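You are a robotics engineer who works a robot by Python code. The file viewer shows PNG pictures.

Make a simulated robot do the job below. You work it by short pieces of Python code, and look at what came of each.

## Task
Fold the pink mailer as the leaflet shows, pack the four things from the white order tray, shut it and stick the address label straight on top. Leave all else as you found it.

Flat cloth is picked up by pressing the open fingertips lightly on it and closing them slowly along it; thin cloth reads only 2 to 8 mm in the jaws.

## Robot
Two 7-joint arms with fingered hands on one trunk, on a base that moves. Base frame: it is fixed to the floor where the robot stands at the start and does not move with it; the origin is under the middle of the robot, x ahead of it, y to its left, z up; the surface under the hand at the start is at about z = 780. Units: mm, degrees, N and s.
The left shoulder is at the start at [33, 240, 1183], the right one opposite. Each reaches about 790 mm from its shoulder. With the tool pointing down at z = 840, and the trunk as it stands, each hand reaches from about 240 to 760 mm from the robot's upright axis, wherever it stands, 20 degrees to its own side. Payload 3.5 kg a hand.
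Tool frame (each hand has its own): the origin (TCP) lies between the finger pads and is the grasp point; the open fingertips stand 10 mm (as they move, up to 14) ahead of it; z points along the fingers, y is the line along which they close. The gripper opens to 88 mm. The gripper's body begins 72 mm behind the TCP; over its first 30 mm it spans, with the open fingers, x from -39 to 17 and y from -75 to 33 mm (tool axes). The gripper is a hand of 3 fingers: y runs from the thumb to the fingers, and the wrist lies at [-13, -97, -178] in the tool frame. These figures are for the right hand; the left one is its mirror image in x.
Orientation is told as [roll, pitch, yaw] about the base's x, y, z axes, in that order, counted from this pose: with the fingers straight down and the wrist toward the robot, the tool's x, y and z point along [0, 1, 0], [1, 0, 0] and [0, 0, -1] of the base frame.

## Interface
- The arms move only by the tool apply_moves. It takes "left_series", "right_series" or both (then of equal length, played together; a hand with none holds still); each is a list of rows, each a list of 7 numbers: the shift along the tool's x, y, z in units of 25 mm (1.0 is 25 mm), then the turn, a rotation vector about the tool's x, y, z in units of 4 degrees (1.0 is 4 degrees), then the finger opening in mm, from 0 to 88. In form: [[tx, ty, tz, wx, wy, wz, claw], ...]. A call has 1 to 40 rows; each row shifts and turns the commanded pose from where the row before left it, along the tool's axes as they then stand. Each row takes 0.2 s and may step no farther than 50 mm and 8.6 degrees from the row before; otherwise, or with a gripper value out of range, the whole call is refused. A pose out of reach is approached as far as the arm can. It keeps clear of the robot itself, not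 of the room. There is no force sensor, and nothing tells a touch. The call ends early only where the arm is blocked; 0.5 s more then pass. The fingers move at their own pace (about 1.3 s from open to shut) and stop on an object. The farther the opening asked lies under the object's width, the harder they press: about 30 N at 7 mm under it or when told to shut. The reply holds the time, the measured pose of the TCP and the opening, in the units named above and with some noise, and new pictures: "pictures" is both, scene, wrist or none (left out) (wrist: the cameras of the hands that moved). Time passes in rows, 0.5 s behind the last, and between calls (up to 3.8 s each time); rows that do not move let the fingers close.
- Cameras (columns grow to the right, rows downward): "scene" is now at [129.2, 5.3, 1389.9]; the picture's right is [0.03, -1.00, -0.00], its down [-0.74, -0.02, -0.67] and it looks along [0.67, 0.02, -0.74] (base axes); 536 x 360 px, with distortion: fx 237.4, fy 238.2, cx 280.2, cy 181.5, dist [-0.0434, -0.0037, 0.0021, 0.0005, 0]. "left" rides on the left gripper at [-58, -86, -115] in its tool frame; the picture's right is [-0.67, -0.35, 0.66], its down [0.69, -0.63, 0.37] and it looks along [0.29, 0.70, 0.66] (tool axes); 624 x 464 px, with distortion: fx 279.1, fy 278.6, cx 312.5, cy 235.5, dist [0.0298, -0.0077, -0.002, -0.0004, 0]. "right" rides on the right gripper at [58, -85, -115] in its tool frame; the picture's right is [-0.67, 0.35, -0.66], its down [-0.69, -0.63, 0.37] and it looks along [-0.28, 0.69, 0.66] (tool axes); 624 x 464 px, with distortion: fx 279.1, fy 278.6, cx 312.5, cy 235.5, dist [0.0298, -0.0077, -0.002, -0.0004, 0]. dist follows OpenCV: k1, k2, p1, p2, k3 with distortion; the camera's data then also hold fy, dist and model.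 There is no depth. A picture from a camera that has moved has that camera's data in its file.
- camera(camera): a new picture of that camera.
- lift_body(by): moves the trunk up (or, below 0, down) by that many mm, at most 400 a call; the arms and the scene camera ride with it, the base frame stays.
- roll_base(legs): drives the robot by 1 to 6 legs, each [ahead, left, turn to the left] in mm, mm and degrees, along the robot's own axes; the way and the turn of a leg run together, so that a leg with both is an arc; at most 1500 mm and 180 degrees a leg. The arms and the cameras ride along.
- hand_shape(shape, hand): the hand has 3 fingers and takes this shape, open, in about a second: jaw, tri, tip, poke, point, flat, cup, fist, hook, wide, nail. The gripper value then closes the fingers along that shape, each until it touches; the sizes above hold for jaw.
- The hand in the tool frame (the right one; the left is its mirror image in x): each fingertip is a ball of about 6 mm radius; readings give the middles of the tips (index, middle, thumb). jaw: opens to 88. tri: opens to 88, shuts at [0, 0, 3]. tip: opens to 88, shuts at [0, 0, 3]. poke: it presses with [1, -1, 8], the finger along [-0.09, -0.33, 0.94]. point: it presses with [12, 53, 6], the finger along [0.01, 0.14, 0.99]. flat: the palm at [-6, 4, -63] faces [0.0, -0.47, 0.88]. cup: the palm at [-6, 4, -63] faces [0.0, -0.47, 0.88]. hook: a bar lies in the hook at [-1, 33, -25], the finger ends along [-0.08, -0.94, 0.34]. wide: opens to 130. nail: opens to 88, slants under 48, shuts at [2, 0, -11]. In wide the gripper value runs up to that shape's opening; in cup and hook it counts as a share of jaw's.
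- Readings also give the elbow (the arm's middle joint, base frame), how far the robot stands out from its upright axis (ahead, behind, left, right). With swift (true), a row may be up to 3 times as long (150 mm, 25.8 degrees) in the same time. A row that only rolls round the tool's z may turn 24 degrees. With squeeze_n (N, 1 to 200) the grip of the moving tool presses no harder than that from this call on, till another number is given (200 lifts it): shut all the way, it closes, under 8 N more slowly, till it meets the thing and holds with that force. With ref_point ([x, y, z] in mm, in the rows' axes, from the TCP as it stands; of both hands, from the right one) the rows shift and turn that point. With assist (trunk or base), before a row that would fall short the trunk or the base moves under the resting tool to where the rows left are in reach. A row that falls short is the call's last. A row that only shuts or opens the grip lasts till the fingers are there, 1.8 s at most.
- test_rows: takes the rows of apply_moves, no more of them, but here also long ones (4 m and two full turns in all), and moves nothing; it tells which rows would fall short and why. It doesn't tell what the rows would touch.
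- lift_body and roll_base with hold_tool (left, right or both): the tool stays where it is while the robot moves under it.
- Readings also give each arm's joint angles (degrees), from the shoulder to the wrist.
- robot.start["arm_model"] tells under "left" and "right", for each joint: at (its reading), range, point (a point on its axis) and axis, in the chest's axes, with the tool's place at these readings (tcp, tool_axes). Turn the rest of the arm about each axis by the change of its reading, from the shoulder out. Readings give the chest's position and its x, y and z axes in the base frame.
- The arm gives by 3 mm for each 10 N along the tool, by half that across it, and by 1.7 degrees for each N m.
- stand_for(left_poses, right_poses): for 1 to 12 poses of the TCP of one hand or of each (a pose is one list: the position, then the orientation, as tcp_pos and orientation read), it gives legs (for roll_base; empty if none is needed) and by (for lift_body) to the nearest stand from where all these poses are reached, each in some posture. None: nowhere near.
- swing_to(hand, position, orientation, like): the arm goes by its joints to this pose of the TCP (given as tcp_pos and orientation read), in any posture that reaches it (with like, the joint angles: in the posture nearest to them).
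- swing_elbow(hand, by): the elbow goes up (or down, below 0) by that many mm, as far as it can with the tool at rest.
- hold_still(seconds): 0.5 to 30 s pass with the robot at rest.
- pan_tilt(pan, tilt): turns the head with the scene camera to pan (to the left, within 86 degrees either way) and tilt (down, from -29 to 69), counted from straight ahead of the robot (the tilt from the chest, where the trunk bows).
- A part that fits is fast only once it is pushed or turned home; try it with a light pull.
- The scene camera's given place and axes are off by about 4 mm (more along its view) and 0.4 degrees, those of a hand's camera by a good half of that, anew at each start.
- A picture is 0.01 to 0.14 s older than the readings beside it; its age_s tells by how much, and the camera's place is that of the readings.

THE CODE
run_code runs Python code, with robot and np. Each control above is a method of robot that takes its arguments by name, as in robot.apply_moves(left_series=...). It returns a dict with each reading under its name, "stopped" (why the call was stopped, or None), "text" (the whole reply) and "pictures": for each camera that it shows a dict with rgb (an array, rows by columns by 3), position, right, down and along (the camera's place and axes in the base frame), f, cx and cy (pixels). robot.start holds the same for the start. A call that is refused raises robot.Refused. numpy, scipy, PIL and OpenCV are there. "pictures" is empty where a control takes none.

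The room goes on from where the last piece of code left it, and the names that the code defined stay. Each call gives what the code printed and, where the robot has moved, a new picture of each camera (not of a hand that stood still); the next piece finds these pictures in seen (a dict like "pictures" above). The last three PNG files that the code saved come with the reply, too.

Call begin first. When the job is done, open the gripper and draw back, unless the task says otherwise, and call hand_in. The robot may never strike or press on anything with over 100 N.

Request:
begin()

```text
The code runs in /workdir/runs/start0.
time: 0.0
left_tcp_pos: [272.6, 511.1, 966.0]
left_orientation: [-0.1, 0.1, 0.1]
left_width: 87.4
left_shape: jaw
left_fingertips: [[-5.3, 49.5, 1.3], [9.1, 50.5, 2.3], [-0.2, -50.0, 1.3]]
left_joint angles: [-23.2, 44.7, 51.0, 126.0, 100.9, -102.2, 25.3]
left_elbow: [-71.7, 462.8, 1009.2]
right_tcp_pos: [533.8, -118.2, 1077.9]
right_orientation: [-0.1, 0.1, 0.1]
right_width: 87.5
right_shape: jaw
right_fingertips: [[4.6, 49.0, 2.2], [-8.4, 50.4, 2.9], [0.3, -50.0, 0.9]]
right_joint angles: [58.7, -12.1, 11.1, 106.5, 48.1, -157.9, 67.1]
right_elbow: [284.6, -132.3, 1013.7]
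trunk travel left (down, up): [-260.0, 195.0]
robot x, y, heading: [3.6, 0.5, -0.1]
stands out: [598.0, 230.0, 581.0, 315.0]
chest position: [1.4, 0.6, 1183.9]
chest axes: [[0.9947, -0.0002, -0.1032], [0.0, 1.0, -0.0017], [0.1032, 0.0016, 0.9947]]
head pan, tilt: [2.0, 41.9]
at 0 s; pictures: scene, right, left
```

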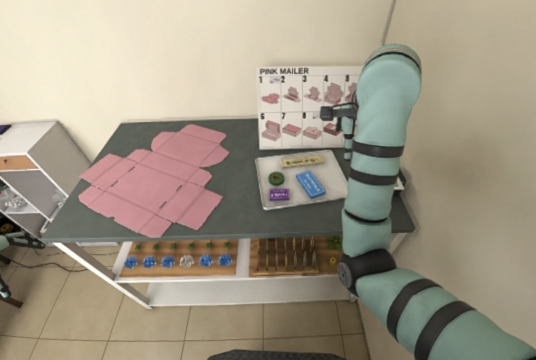

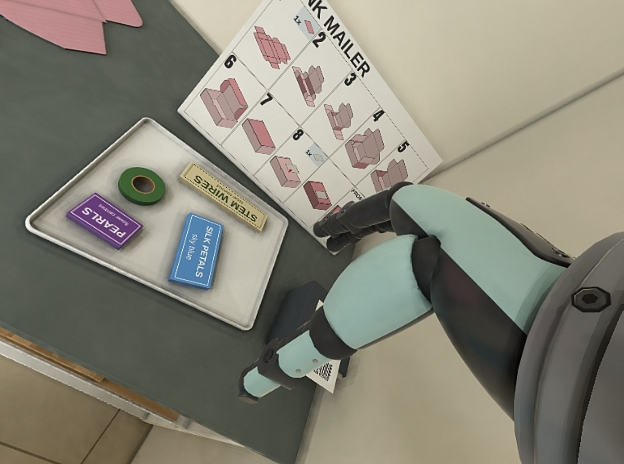

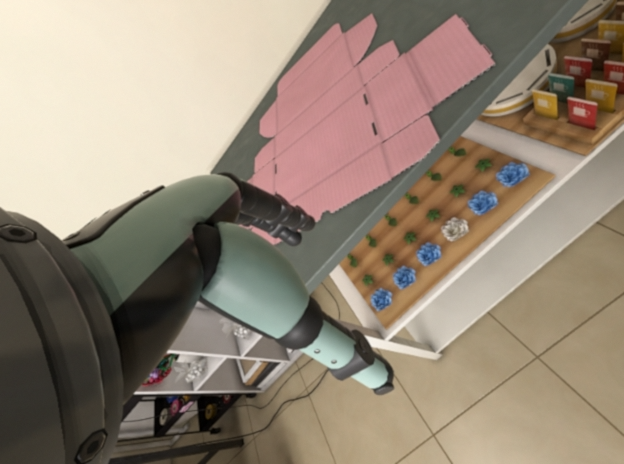

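```python
import cv2, numpy as np
from PIL import Image
print(robot.start.keys())
for k,v in robot.start.items():
    if k not in ('pictures','text'): print(k, v)
P=robot.start['pictures']
for k,v in P.items():
    print(k,{a:b for a,b in v.items() if a!='rgb'})
def save(name, rgb, box=None, s=3):
    im=Image.fromarray(np.asarray(rgb).astype(np.uint8))
    if box: im=im.crop(box)
    im=im.resize((int(im.width*s),int(im.height*s)),Image.LANCZOS)
    im.save(name)
save('a.png',P['right']['rgb'],(170,0,450,260),4)
save('b.png',P['scene']['rgb'],(30,50,430,270),3)
```

```text
dict_keys(['stopped', 'text', 'time', 'left_tcp_pos', 'left_orientation', 'left_width', 'left_shape', 'left_fingertips', 'left_joint angles', 'left_elbow', 'right_tcp_pos', 'right_orientation', 'right_width', 'right_shape', 'right_fingertips', 'right_joint angles', 'right_elbow', 'trunk travel left (down, up)', 'robot x, y, heading', 'stands out', 'chest position', 'chest axes', 'head pan, tilt', 'pictures', 'arm_model'])
stopped None
time 0.0
left_tcp_pos [272.6, 511.1, 966.0]
left_orientation [-0.1, 0.1, 0.1]
left_width 87.4
left_shape jaw
left_fingertips [[-5.3, 49.5, 1.3], [9.1, 50.5, 2.3], [-0.2, -50.0, 1.3]]
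left_joint angles [-23.2, 44.7, 51.0, 126.0, 100.9, -102.2, 25.3]
left_elbow [-71.7, 462.8, 1009.2]
right_tcp_pos [533.8, -118.2, 1077.9]
right_orientation [-0.1, 0.1, 0.1]
right_width 87.5
right_shape jaw
right_fingertips [[4.6, 49.0, 2.2], [-8.4, 50.4, 2.9], [0.3, -50.0, 0.9]]
right_joint angles [58.7, -12.1, 11.1, 106.5, 48.1, -157.9, 67.1]
right_elbow [284.6, -132.3, 1013.7]
trunk travel left (down, up) [-260.0, 195.0]
robot x, y, heading [3.6, 0.5, -0.1]
stands out [598.0, 230.0, 581.0, 315.0]
chest position [1.4, 0.6, 1183.9]
chest axes [[0.9947, -0.0002, -0.1032], [0.0, 1.0, -0.0017], [0.1032, 0.0016, 0.9947]]
head pan, tilt [2.0, 41.9]
arm_model {'left': {'at': [-23.18, 44.71, 51.01, 126.04, 100.92, -102.24, 25.34], 'range': [[-66.0, 170.0], [-23.0, 147.0], [-147.0, 147.0], [2.0, 144.0], [-164.0, 164.0], [-164.0, 164.0], [-172.0, 172.0]], 'point': [[37.9, 171.1, 1.3], [30.0, 238.0, 3.0], [-1.4, 299.7, -55.0], [-54.1, 462.0, -182.1], [22.0, 498.9, -136.6], [174.8, 520.3, -18.5], [212.3, 520.4, -58.7]], 'axis': [[0.0007, -0.9549, -0.2971], [0.9199, 0.1171, -0.3744], [0.3482, -0.6834, 0.6417], [0.6013, -0.3624, -0.7121], [-0.7864, -0.1104, -0.6078], [-0.6124, -0.7826, 0.1116], [-0.6815, -0.0015, 0.7319]], 'slides': [False, False, False, False, False, False, False], 'tcp': [289.6, 508.0, -185.3], 'tool_axes': [[0.0004, 1.0, 0.0024], [0.9946, -0.0007, 0.1038], [0.1038, 0.0024, -0.9946]]}, 'right': {'at': [58.71, -12.12, 11.1, 106.52, 48.08, -157.94, 67.14], 'range': [[-66.0, 170.0], [-23.0, 147.0], [-147.0, 147.0], [2.0, 144.0], [-164.0, 164.0], [-164.0, 164.0], [-172.0, 172.0]], 'point': [[37.9, -175.0, 0.8], [54.9, -239.5, 9.8], [122.3, -209.3, -42.2], [296.6, -136.6, -140.2], [354.3, -129.2, -64.0], [422.8, -134.3, 117.9], [460.3, -134.3, 77.6]], 'axis': [[-0.0003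, -0.9558, 0.2939], [-0.518, -0.2513, -0.8177], [0.7461, 0.3348, -0.5755], [0.3108, -0.9396, -0.1436], [0.3524, -0.0264, 0.9355], [0.9248, -0.3368, 0.1768], [0.6813, 0.0015, -0.732]], 'slides': [False, False, False, False, False, False, False], 'tcp': [537.6, -121.3, -48.9], 'tool_axes': [[0.0, 1.0, 0.0021], [0.9946, -0.0003, 0.1036], [0.1036, 0.0021, -0.9946]]}}
scene {'position': array([ 129.2,    5.3, 1389.9]), 'right': array([ 0.0343, -0.9994, -0.0019]), 'down': array([-0.7403, -0.0241, -0.6719]), 'along': array([ 0.6714,  0.0245, -0.7406]), 'f': 237.4, 'cx': 280.2, 'cy': 181.5, 'fy': 238.2, 'dist': array([-0.0434, -0.0037,  0.0021,  0.0005,  0.    ]), 'model': 'radial', 'age_s': 0.046}
right {'position': array([ 449.1,  -59.8, 1192.1]), 'right': array([ 0.3498, -0.669 ,  0.6558]), 'down': array([-0.63  , -0.6861, -0.3638]), 'along': array([ 0.6933, -0.2859, -0.6615]), 'f': 279.1, 'cx': 312.5, 'cy': 235.5, 'fy': 278.6, 'dist': array([ 0.0298, -0.0077, -0.002 , -0.0004,  0.    ]), 'model': 'radial', 'age_s': 0.017}
left {'position': array([ 187.2,  452.5, 1080.6]), 'right': array([-0.3496, -0.6702, -0.6547]), 'down': array([-0.6294,  0.6856, -0.3658]), 'along': array([ 0.6939,  0.2842, -0.6615]), 'f': 279.1, 'cx': 312.5, 'cy': 235.5, 'fy': 278.6, 'dist': array([ 0.0298, -0.0077, -0.002 , -0.0004,  0.    ]), 'model': 'radial', 'age_s': 0.015}
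at 0 s; pictures: a.png, b.png
```

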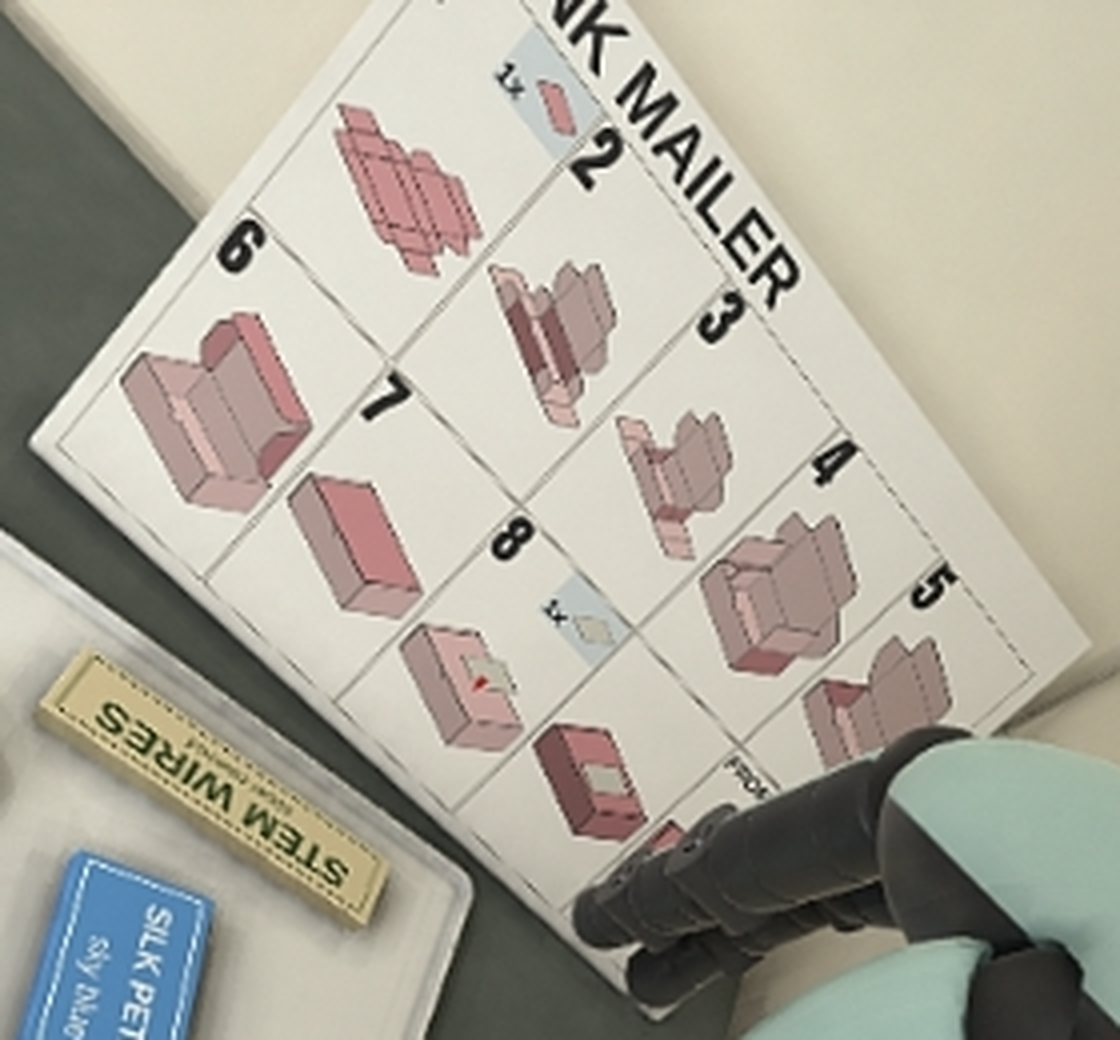

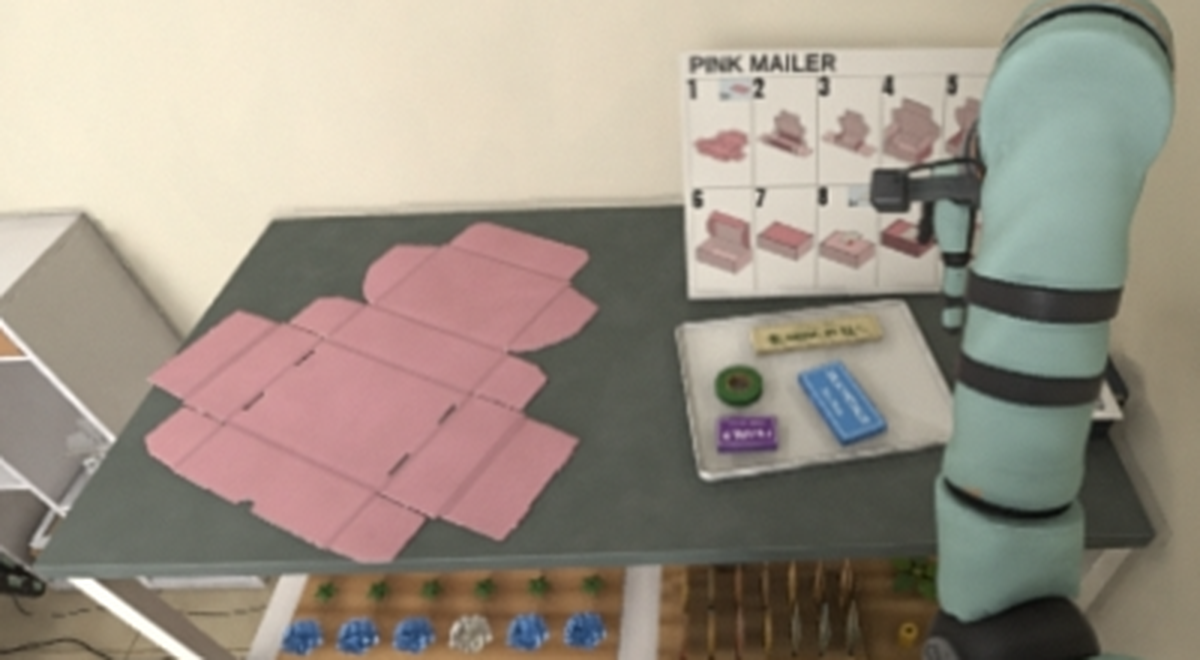

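```python
helpers = r'''
import cv2, numpy as np
from PIL import Image, ImageDraw
from scipy.spatial.transform import Rotation as Rot, Slerp
np.set_printoptions(precision=1,suppress=True,linewidth=160)
R0=np.array([[0,1,0],[1,0,0],[0,0,-1.]]).T
def rpy2R(o): return Rot.from_euler('xyz',o,degrees=True).as_matrix()@R0
def R2rpy(R): return Rot.from_matrix(R@R0.T).as_euler('xyz',degrees=True)
def rot(ax,deg):
    ax=np.array(ax,float); return Rot.from_rotvec(ax/np.linalg.norm(ax)*np.radians(deg)).as_matrix()
def unit(v): v=np.array(v,float); return v/np.linalg.norm(v)
def Kd(c): return np.array([[c['f'],0,c['cx']],[0,c.get('fy',c['f']),c['cy']],[0,0,1.]]), np.array(c.get('dist',np.zeros(5)),float)
def camR(c):
    M=np.array([c['right'],c['down'],c['along']],float)
    U,_,Vt=np.linalg.svd(M); return U@Vt
def ray(c,uv):
    K,d=Kd(c); p=cv2.undistortPointsIter(np.array(uv,float).reshape(-1,1,2),K,d,None,None,(3,50,1e-9)).reshape(-1,2)
    v=np.c_[p,np.ones(len(p))]@camR(c)
    return v/np.linalg.norm(v,axis=1,keepdims=True)
def onz(c,uv,z):
    v=ray(c,uv); p=np.array(c['position'],float)
    return p+v*((z-p[2])/v[:,2])[:,None]
def onplane(c,uv,p0,n):
    v=ray(c,uv); p=np.array(c['position'],float); n=np.array(n,float)
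    return p+v*(((np.array(p0)-p)@n)/(v@n))[:,None]
def proj(c,X):
    X=np.array(X,float).reshape(-1,3); K,d=Kd(c)
    q=(X-np.array(c['position']))@camR(c).T
    x=q[:,0]/q[:,2]; y=q[:,1]/q[:,2]; r2=x*x+y*y
    r2c=np.minimum(r2,3.5)
    f=1+d[0]*r2c+d[1]*r2c*r2c+d[4]*r2c**3
    xd=x*f+2*d[2]*x*y+d[3]*(r2+2*x*x); yd=y*f+d[2]*(r2+2*y*y)+2*d[3]*x*y
    out=np.c_[K[0,0]*xd+K[0,2],K[1,1]*yd+K[1,2]]
    out[q[:,2]<=1]=-1e4
    return out
def tri(obs):
    A=np.zeros((3,3)); b=np.zeros(3); L=[]
    for c,uv in obs:
        v=ray(c,uv)[0]; M=np.eye(3)-np.outer(v,v); A+=M; b+=M@np.array(c['position']); L.append((M,np.array(c['position'])))
    X=np.linalg.solve(A,b); return X,[round(float(np.linalg.norm(M@(X-p))),1) for M,p in L]
def save(name, rgb, box=None, s=3):
    if isinstance(rgb,dict): rgb=rgb['rgb']
    im=Image.fromarray(np.asarray(rgb).astype(np.uint8))
    if box: im=im.crop(box)
    im=im.resize((int(im.width*s),int(im.height*s)),Image.BICUBIC)
    im.save(name)
def gsave(name,c,box=None,s=3,step=20,pts=None,segs=None):
    im=Image.fromarray(np.asarray(c['rgb']).astype(np.uint8))
    if box is None: box=(0,0,im.width,im.height)
    im=im.crop(box); im=im.resize((int(im.width*s),int(im.height*s)),Image.BICUBIC)
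    d=ImageDraw.Draw(im)
    T=lambda p:((p[0]+.5-box[0])*s,(p[1]+.5-box[1])*s)
    if step:
        for u in range(-(-box[0]//step)*step,box[2],step):
            x=T((u,0))[0]; d.line([(x,0),(x,8)],fill=(255,255,0)); d.text((x+2,8),str(u),fill=(255,255,0))
            for v in range(-(-box[1]//step)*step,box[3],step):
                y=T((0,v))[1]; d.point([(x,y),(x+1,y),(x,y+1),(x+1,y+1)],fill=(0,255,255))
        for v in range(-(-box[1]//step)*step,box[3],step):
            y=T((0,v))[1]; d.line([(0,y),(8,y)],fill=(255,255,0)); d.text((10,y-4),str(v),fill=(255,255,0))
    if pts is not None:
        for p in proj(c,pts):
            x,y=T(p); d.ellipse([x-3,y-3,x+3,y+3],outline=(255,0,0))
    if segs is not None:
        for a,b in segs:
            q=proj(c,np.linspace(a,b,12))
            if q.min()>-5000: d.line([T(p) for p in q],fill=(0,255,0))
    im.save(name)
def planeview(c,o,ex,ey,w,h,s=2):
    # picture of the plane o + i*ex + j*ey ; i to the right, j downward
    i,j=np.meshgrid((np.arange(int(w*s))+.5)/s,(np.arange(int(h*s))+.5)/s)
    X=np.array(o,float)+i[...,None]*np.array(ex,float)+j[...,None]*np.array(ey,float)
    q=proj(c,X.reshape(-1,3)).reshape(i.shape+(2,)).astype(np.float32)
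    return cv2.remap(np.asarray(c['rgb']).astype(np.uint8),q[...,0],q[...,1],cv2.INTER_CUBIC)
def topview(name,c,z,x0,x1,y0,y1,s=2,step=50):
    im=Image.fromarray(planeview(c,[x1,y1,z],[0,-1,0],[-1,0,0],y1-y0,x1-x0,s)); d=ImageDraw.Draw(im)
    for x in range(-(-x0//step)*step,x1+1,step):
        d.text((2,(x1-x)*s-5),str(x),fill=(255,255,0))
        for y in range(-(-y0//step)*step,y1+1,step):
            px,py=(y1-y)*s,(x1-x)*s; d.line([(px-3,py),(px+3,py)],fill=(0,255,255)); d.line([(px,py-3),(px,py+3)],fill=(0,255,255))
    for y in range(-(-y0//step)*step,y1+1,step): d.text(((y1-y)*s-8,2),str(y),fill=(255,255,0))
    if name: im.save(name)
    return im
'''
open('helpers.py','w').write(helpers); exec(helpers)
P=robot.start['pictures']
print(onz(P['scene'],[[43,240],[413,229],[122,123],[258,119],[260,149],[80,176],[223,197],[190,125],[157,236]],780))
topview('a.png',P['scene'],780,300,950,-450,750,1)
topview('b.png',P['right'],780,300,950,-450,750,1)
topview('c.png',P['left'],780,300,950,-450,750,1)
```

```text
[[ 426.4  726.2  780. ]
 [ 505.8 -375.5  780. ]
 [1024.4  771.   780. ]
 [1064.2  140.4  780. ]
 [ 853.   111.5  780. ]
 [ 687.2  766.   780. ]
 [ 607.6  211.   780. ]
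 [1010.5  441.8  780. ]
 [ 457.7  376.8  780. ]]
at 0 s; pictures: a.png, b.png, c.png
```

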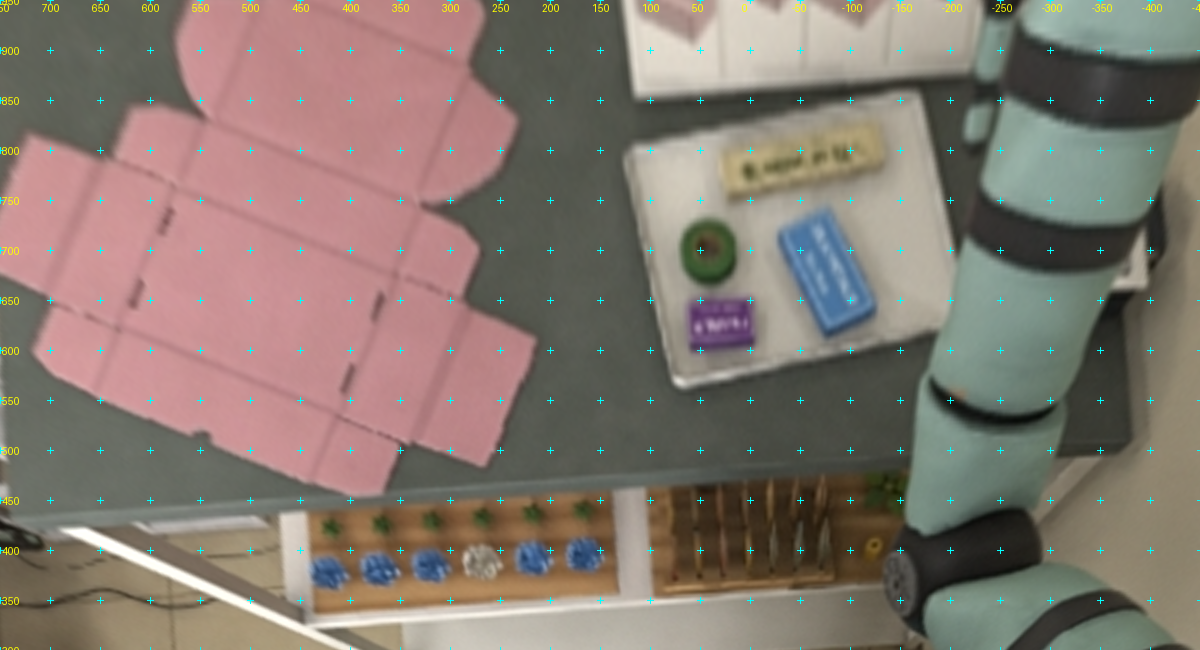

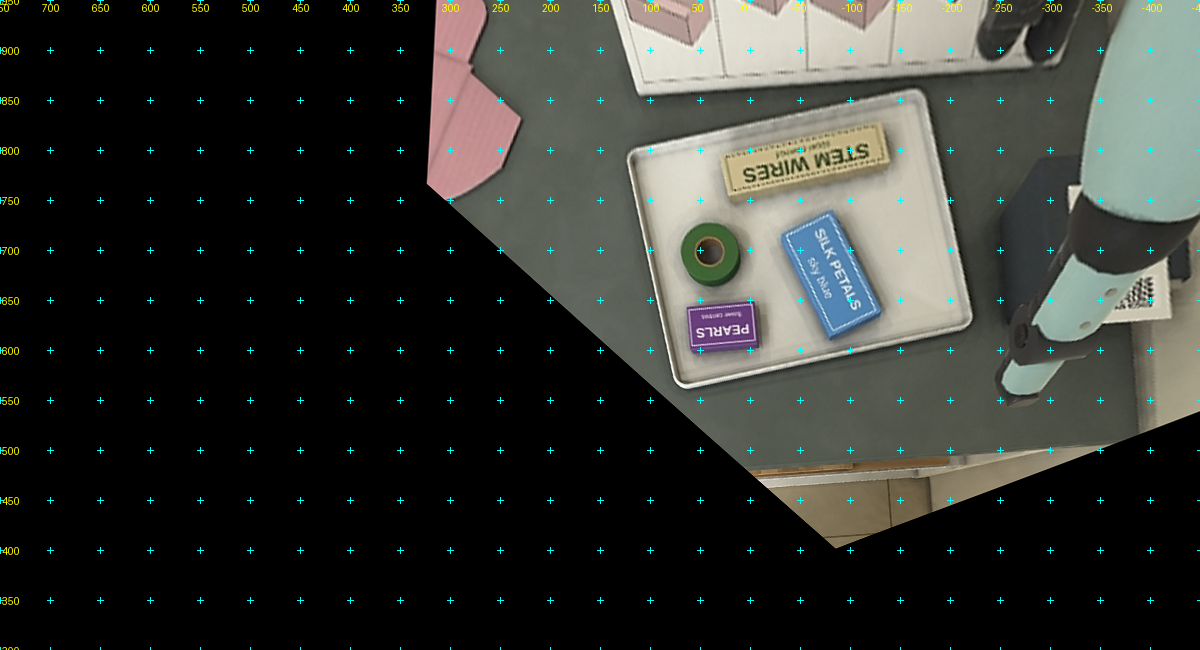

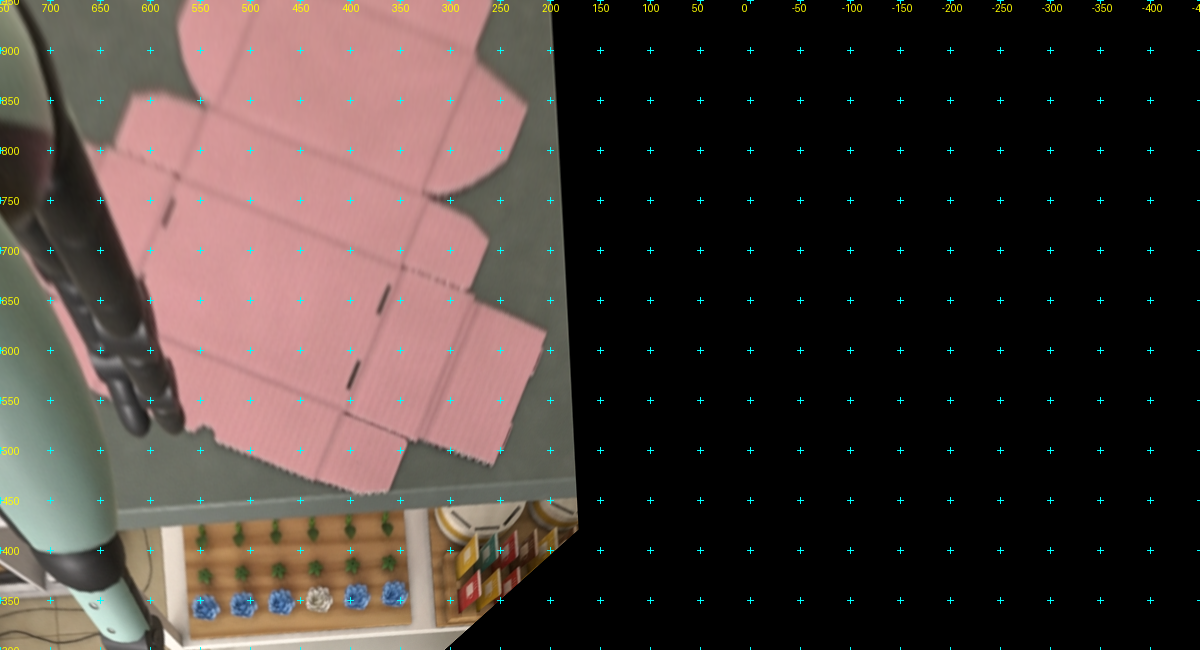

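```python
motion = r'''
S={}      # last readings
CMD={}    # commanded pose per hand: p,R,w
PICS={}
def upd(r):
    for k,v in r.items():
        if k not in('pictures','text'): S[k]=v
    for k,v in r.get('pictures',{}).items(): PICS[k]=v
    return r
def meas(h): return np.array(S[h+'_tcp_pos'],float), rpy2R(S[h+'_orientation'])
def sync(h=None):
    for hh in ([h] if h else ['left','right']):
        p,R=meas(hh); w=CMD[hh][2] if hh in CMD else 88
        CMD[hh]=[p,R,w]
def show(h=None):
    for hh in ([h] if h else ['left','right']):
        p,R=meas(hh); c=CMD[hh]
        print(hh,'p',p,'rpy',np.array(S[hh+'_orientation']),'w',S[hh+'_width'],'err',p-c[0],'dang %.1f'%np.degrees(Rot.from_matrix(R@c[1].T).magnitude()),'q',np.round(S[hh+'_joint angles']).astype(int),'elb',np.round(S[hh+'_elbow']).astype(int))
def mkrows(start,poses):
    p,R,_=start; rows=[]
    for (q,Q,w) in poses:
        rows.append([float(x) for x in list(R.T@(np.array(q)-p)/25)+list(Rot.from_matrix(R.T@Q).as_rotvec(degrees=True)/4)+[w]]); p,R=np.array(q,float),Q
    return rows
def nsteps(a,b,v=30,va=6):
    return max(1,int(np.ceil(max(np.linalg.norm(np.array(b[0])-a[0])/v,np.degrees(Rot.from_matrix(a[1].T@b[1]).magnitude())/va)-1e-6)))
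def interp(a,b,n):
    rv=Rot.from_matrix(a[1].T@b[1]).as_rotvec()
    return [[a[0]+(np.array(b[0],float)-a[0])*t, a[1]@Rot.from_rotvec(rv*t).as_matrix(), b[2]] for t in np.arange(1,n+1)/n]
def fill(prev,wp):
    wp=list(wp)+[None]*(3-len(wp))
    R=wp[1]
    if R is not None and np.array(R).shape==(3,): R=rpy2R(R)
    return [np.array(wp[0],float) if wp[0] is not None else prev[0], R if R is not None else prev[1], wp[2] if wp[2] is not None else prev[2]]
def plan(left=None,right=None,v=30,va=6):
    W={h:w for h,w in (('left',left),('right',right)) if w is not None}
    n=max(len(w) for w in W.values()); out={h:[] for h in W}; prev={h:CMD[h] for h in W}
    for i in range(n):
        nx={h:(fill(prev[h],W[h][i]) if i<len(W[h]) else prev[h]) for h in W}
        k=max(nsteps(prev[h],nx[h],v,va) for h in W)
        for h in W: out[h]+=interp(prev[h],nx[h],k); prev[h]=nx[h]
    return out
def play(P,quiet=False,**kw):
    n=len(next(iter(P.values()))); r=None
    for i in range(0,n,40):
        a={h+'_series':mkrows(CMD[h],P[h][i:i+40]) for h in P}
        r=upd(robot.apply_moves(**a,**kw))
        for h in P: CMD[h]=list(P[h][min(n,i+40)-1])
        if r['stopped']:
            print('STOPPED:',r['stopped']); print(r['text'][:600])
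            for h in P: sync(h)
            break
    if not quiet:
        for h in P: show(h)
    return r
def go(left=None,right=None,v=30,va=6,quiet=False,**kw): return play(plan(left,right,v,va),quiet=quiet,**kw)
def test(left=None,right=None,v=30,va=6):
    P=plan(left,right,v,va)
    n=len(next(iter(P.values())))
    if n>40: P=plan(left,right,v*n/30,va*n/30)
    r=robot.test_rows(**{h+'_series':mkrows(CMD[h],P[h]) for h in P}); print(r['text']); return r
def cam(n):
    r=robot.camera(camera=n); PICS[n]=r['pictures'][n]; return PICS[n]
'''
open('motion.py','w').write(motion); exec(motion)
upd(robot.start); sync()
r=go(right=[([640,20,1000],[0,0,0])])
print(r['text'])
c1=cam('right')
```

```text
right p [ 640.1   20.1 1001.7] rpy [-0.1  0.1  0.1] w 87.7 err [0.1 0.1 1.7] dang 0.2 q [  77    9  -36   60   55 -101   78] elb [ 346 -189 1104]
time: 2.5
left_tcp_pos: [272.7, 511.3, 966.1]
left_orientation: [-0.1, 0.1, 0.1]
left_width: 87.4
left_shape: jaw
left_fingertips: [[-5.3, 49.5, 1.3], [9.1, 50.5, 2.3], [-0.2, -50.0, 1.3]]
left_joint angles: [-23.3, 44.8, 51.1, 126.1, 101.1, -102.3, 25.4]
left_elbow: [-71.7, 462.8, 1009.2]
right_tcp_pos: [640.1, 20.1, 1001.7]
right_orientation: [-0.1, 0.1, 0.1]
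right_width: 87.7
right_shape: jaw
right_fingertips: [[4.6, 49.0, 2.2], [-8.4, 50.4, 2.9], [0.3, -50.0, 0.9]]
right_joint angles: [77.2, 9.0, -36.2, 59.6, 54.6, -101.3, 78.0]
right_elbow: [345.7, -188.9, 1104.5]
right joints allow a turn about the tool's z of: [40.0, -70.0]
trunk travel left (down, up): [-260.0, 195.0]
robot x, y, heading: [3.6, 0.5, -0.1]
stands out: [705.0, 230.0, 581.0, 303.0]
chest position: [3.7, 1.7, 1184.2]
chest axes: [[0.9946, -0.0002, -0.1039], [-0.0001, 1.0, -0.0019], [0.1039, 0.0019, 0.9946]]
head pan, tilt: [2.0, 41.9]
at 2 s; pictures: scene, right
```

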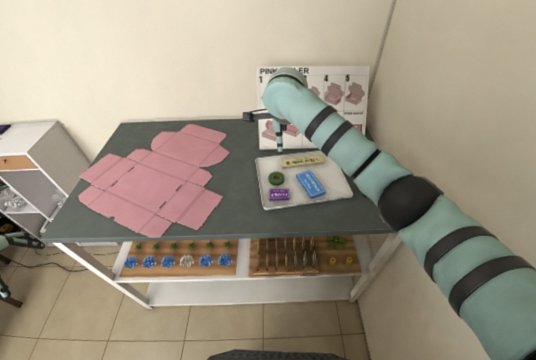

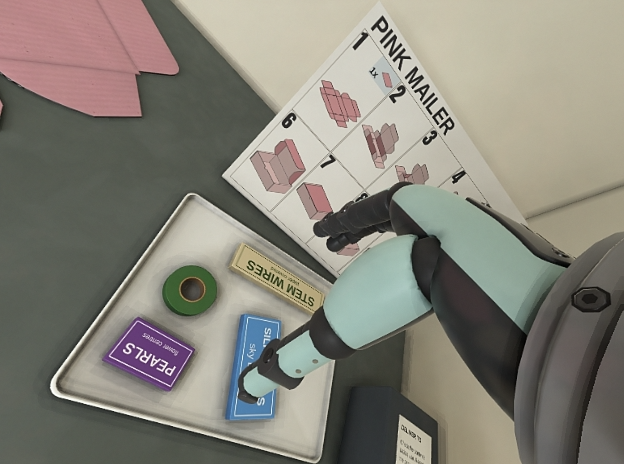

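```python
c0=robot.start['pictures']['right']; s0=robot.start['pictures']['scene']
print(tri([(c1,(380,2)),(s0,(257.5,66.5))]))
print(tri([(c1,(222,176)),(c0,(178,110)),(s0,(260,149.5))]))
print(tri([(c0,(443,161)),(seen['scene'],(368.5,65.5))]))
print(onz(c0,[(333,255)],780))
test(right=[([740,-140,1010],[0,-25,0])])
```

```text
(array([ 995.9,  117.9, 1044. ]), [0.6, 0.6])
(array([860. , 111.7, 774.6]), [1.6, 2.8, 2.6])
(array([ 984.5, -274.6, 1056.8]), [2.5, 2.5])
[[ 884.5 -306.9  780. ]]
every row is in reach
right fingertips at the last pose, as now bent (base frame): [[784.0, -137.0, 1031.0], [786.0, -151.0, 1030.0], [694.0, -141.0, 990.0]]
at 2 s; pictures: scene
```

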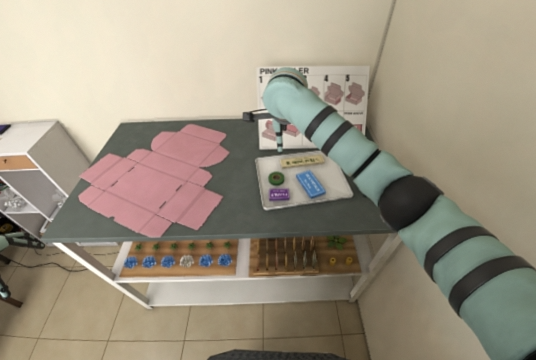

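```python
LB=np.array([860,112,777.]); LT=np.array([996,118,1044.]); RB=np.array([885,-307,777.])
ex=unit(RB-LB); ey=unit(LB-LT); ey=unit(ey-ex*(ex@ey))
go(right=[([770,-60,960],[0,-25,0])]); la=cam('right')
go(right=[([770,-190,960],[0,-25,-8])]); lb=cam('right')
Image.fromarray(planeview(la,LT-10*ex-10*ey,ex,ey,440,320,3)).save('a.png')
Image.fromarray(planeview(lb,LT-10*ex-10*ey,ex,ey,440,320,3)).save('b.png')
```

```text
right p [769.3 -60.  962.7] rpy [  0.  -24.9  -0.1] w 87.7 err [-0.7  0.   2.7] dang 0.1 q [ 78  12 -47  35  24 -47  67] elb [ 350 -201 1108]
right p [ 768.  -190.4  961.1] rpy [  0.  -24.9  -8.1] w 87.7 err [-2.  -0.4  1.1] dang 0.1 q [ 69  28 -44  50  27 -54  70] elb [ 340 -294 1088]
at 6 s; pictures: scene, right, a.png, b.png
```

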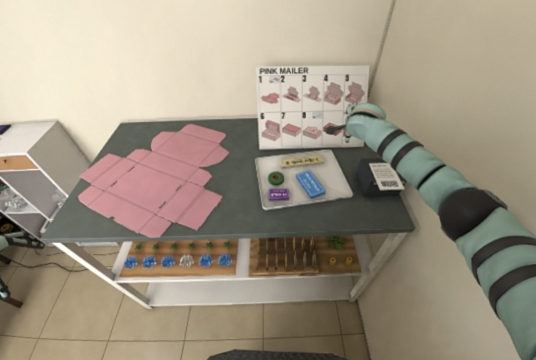

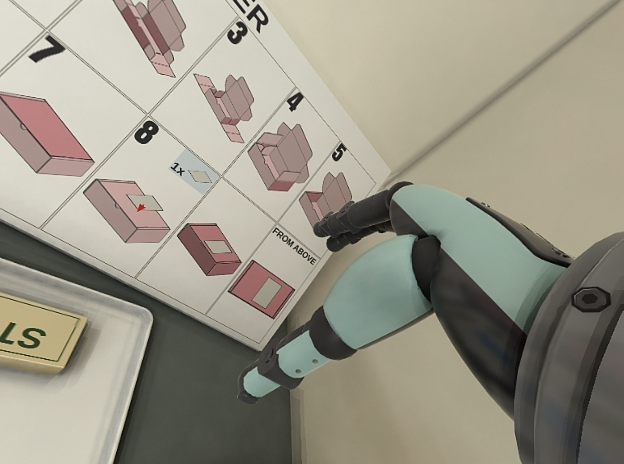

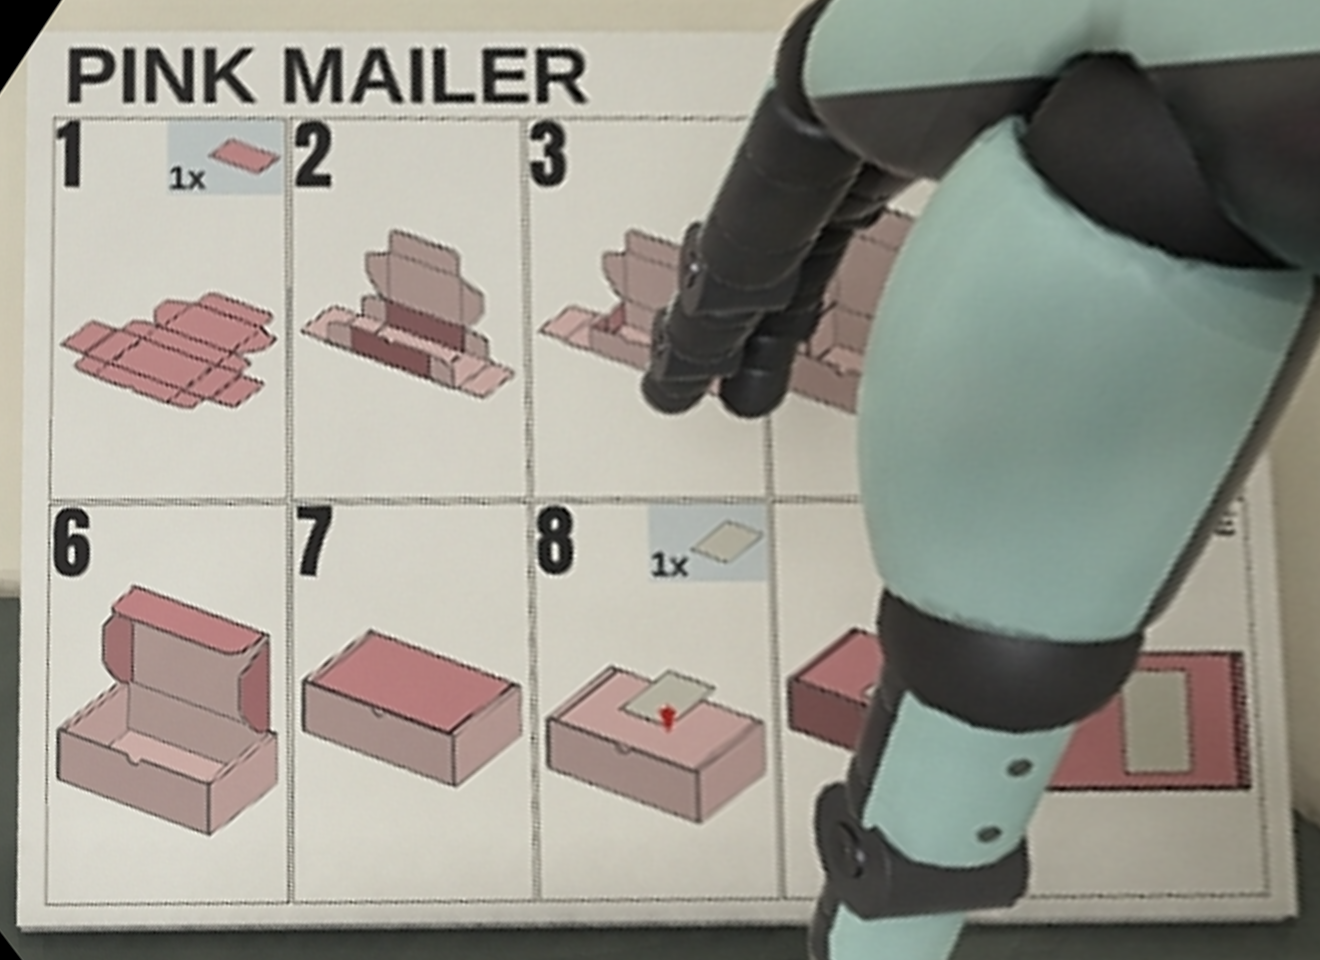

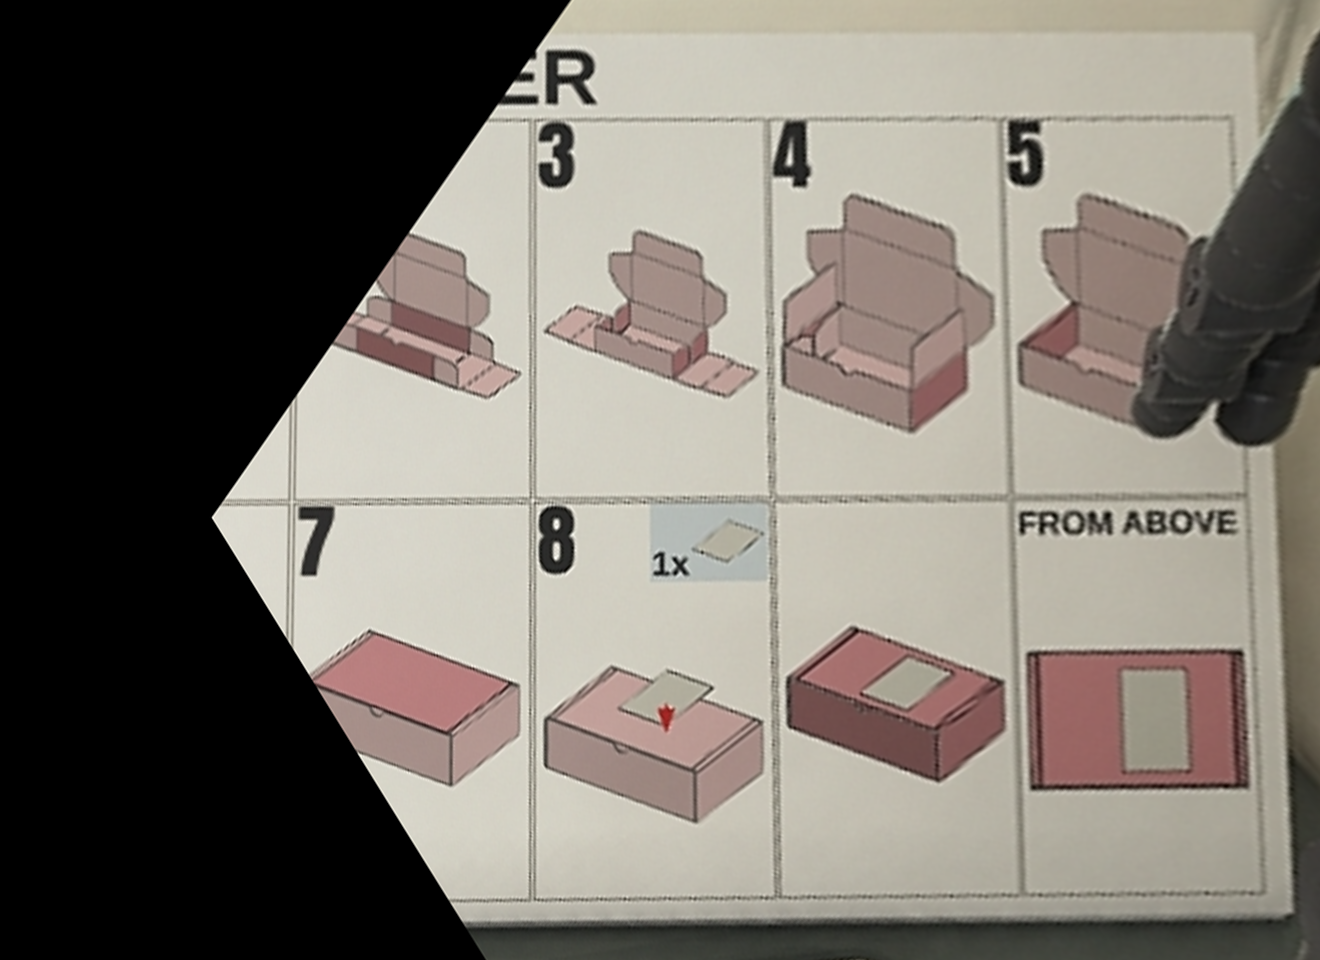

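```python
go(right=[([640,-190,1020],[0,-10,-8]),([520,-230,1000],[0,0,-15])]); lc=cam('right')
sc=cam('scene')
gsave('a.png',lc,None,2)
gsave('b.png',sc,(240,130,440,250),5)
```

```text
STOPPED: stopped in row 6 (right hand): the arm was blocked; the commanded pose is now the measured one
time: 7.6
left_tcp_pos: [272.8, 511.0, 966.2]
left_orientation: [-0.1, 0.1, 0.0]
left_width: 87.5
left_shape: jaw
left_fingertips: [[-5.3, 49.5, 1.3], [9.1, 50.5, 2.3], [-0.2, -50.0, 1.3]]
left_joint angles: [-23.2, 44.7, 51.0, 125.9, 101.0, -102.2, 25.3]
left_elbow: [-71.7, 462.8, 1009.2]
right_tcp_pos: [667.4, -188.0, 1007.1]
right_orientation: [-0.2, -14.1, -8.3]
right_width: 87.7
right_shape: jaw
right_fingertips: [[4.6, 49.0, 2.2], [-8.4, 50.4, 2.9], [0.3, -50.0, 0.9]]
right_joint angles: [62.4, 38.5, -37.7, 84.5, 50.3, -89.7, 78.4]
right_elbow: [315.3, -360.6, 1084.7]
right joints allow 
right p [ 667.4 -188.  1007.1] rpy [ -0.2 -14.1  -8.3] w 87.7 err [0. 0. 0.] dang 0.0 q [ 62  38 -38  84  50 -90  78] elb [ 315 -361 1085]
at 8 s; pictures: scene, right, a.png, b.png
```

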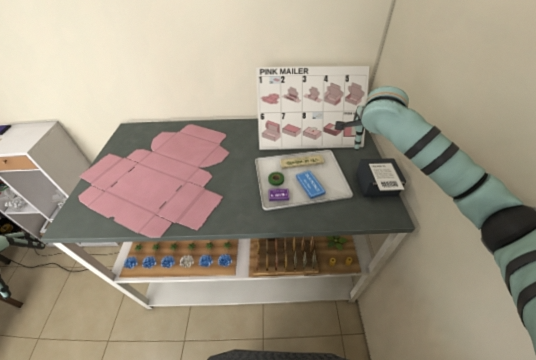

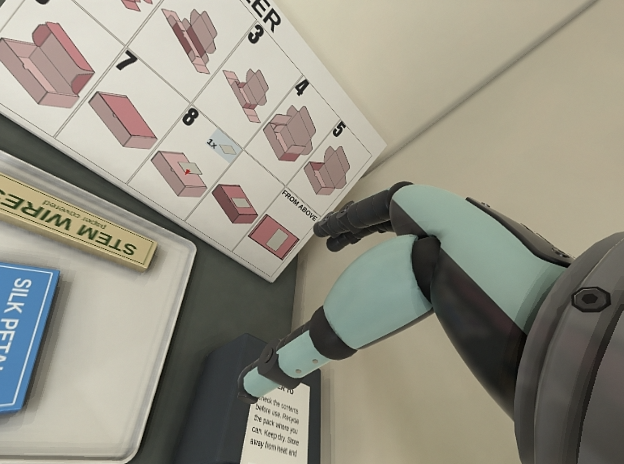

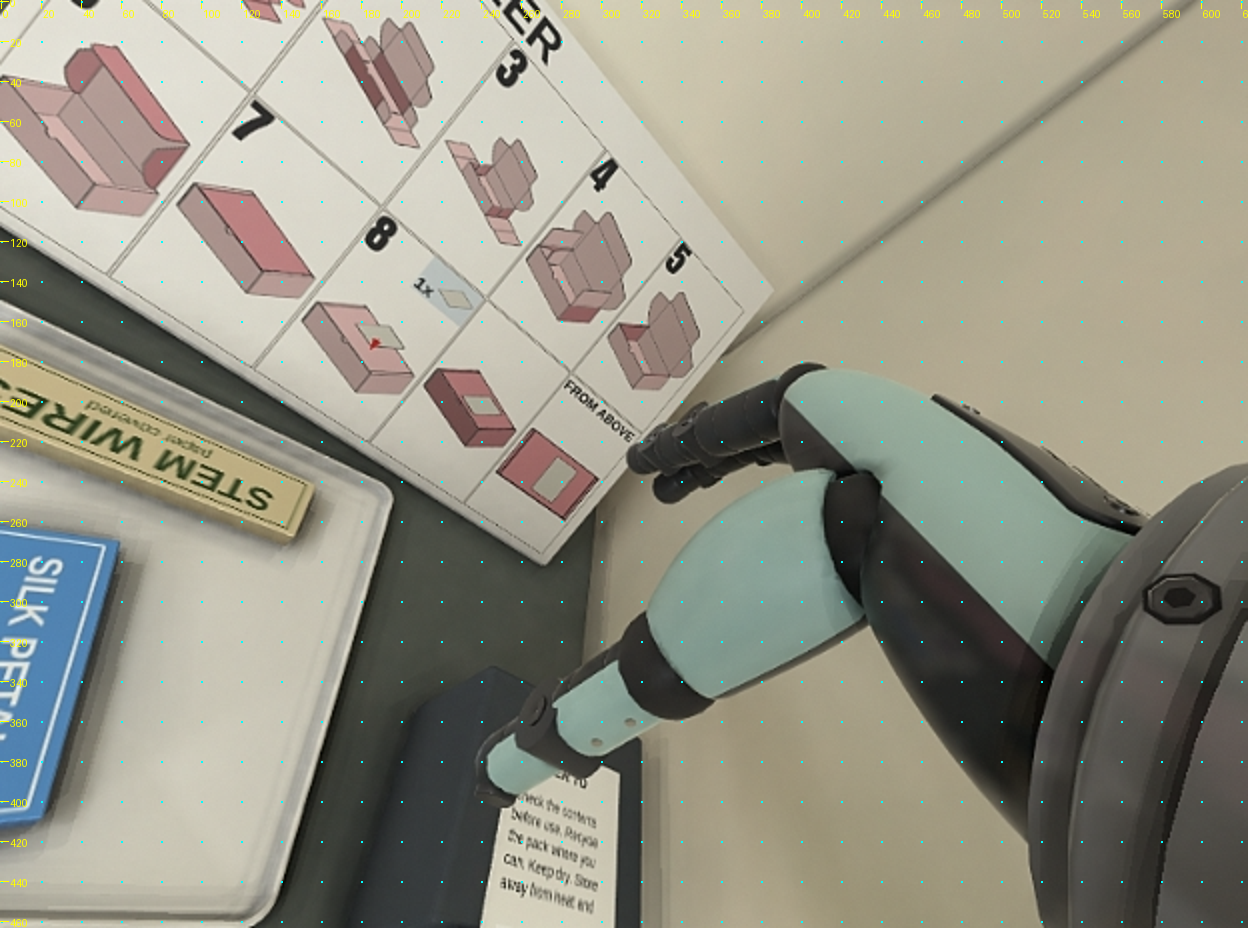

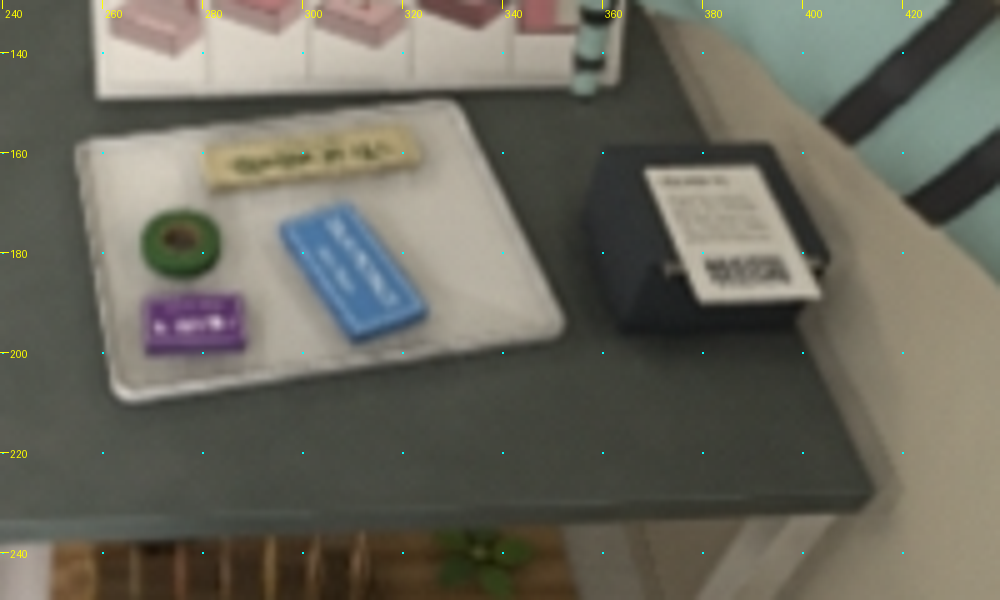

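```python
go(right=[([680,-120,1010],[0,-10,0])],v=20)
r=upd(robot.swing_elbow(hand='right',by=-90)); show('right'); print(r['stopped'])
print(S['stands out'])
```

```text
right p [ 680.1 -120.7 1010.1] rpy [  0.4 -10.    0.2] w 87.7 err [ 0.1 -0.7  0.1] dang 0.5 q [ 69  31 -39  75  55 -87  70] elb [ 338 -313 1100]
right p [ 680.7 -121.5 1010.9] rpy [ 0.6 -9.8  0.1] w 87.8 err [ 0.7 -1.5  0.9] dang 0.7 q [ 60   7  -3  74  31 -96  47] elb [ 316 -225 1029]
None
[741.0, 230.0, 581.0, 301.0]
at 10 s; pictures: scene, right
```

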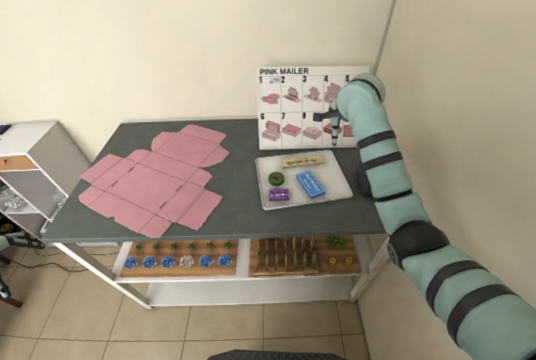

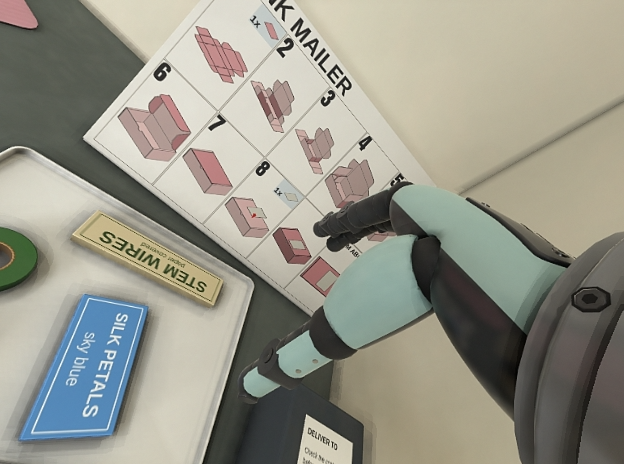

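```python
r=upd(robot.pan_tilt(pan=50,tilt=50)); save('a.png',r['pictures']['scene'],None,2); sA=r['pictures']['scene']
r=upd(robot.pan_tilt(pan=0,tilt=69)); save('b.png',r['pictures']['scene'],None,2); sB=r['pictures']['scene']
r=upd(robot.pan_tilt(pan=85,tilt=55)); save('c.png',r['pictures']['scene'],None,2); sC=r['pictures']['scene']
r=upd(robot.pan_tilt(pan=35,tilt=40)); sD=r['pictures']['scene']
```

```text
at 17 s; pictures: scene, a.png, b.png, c.png
```

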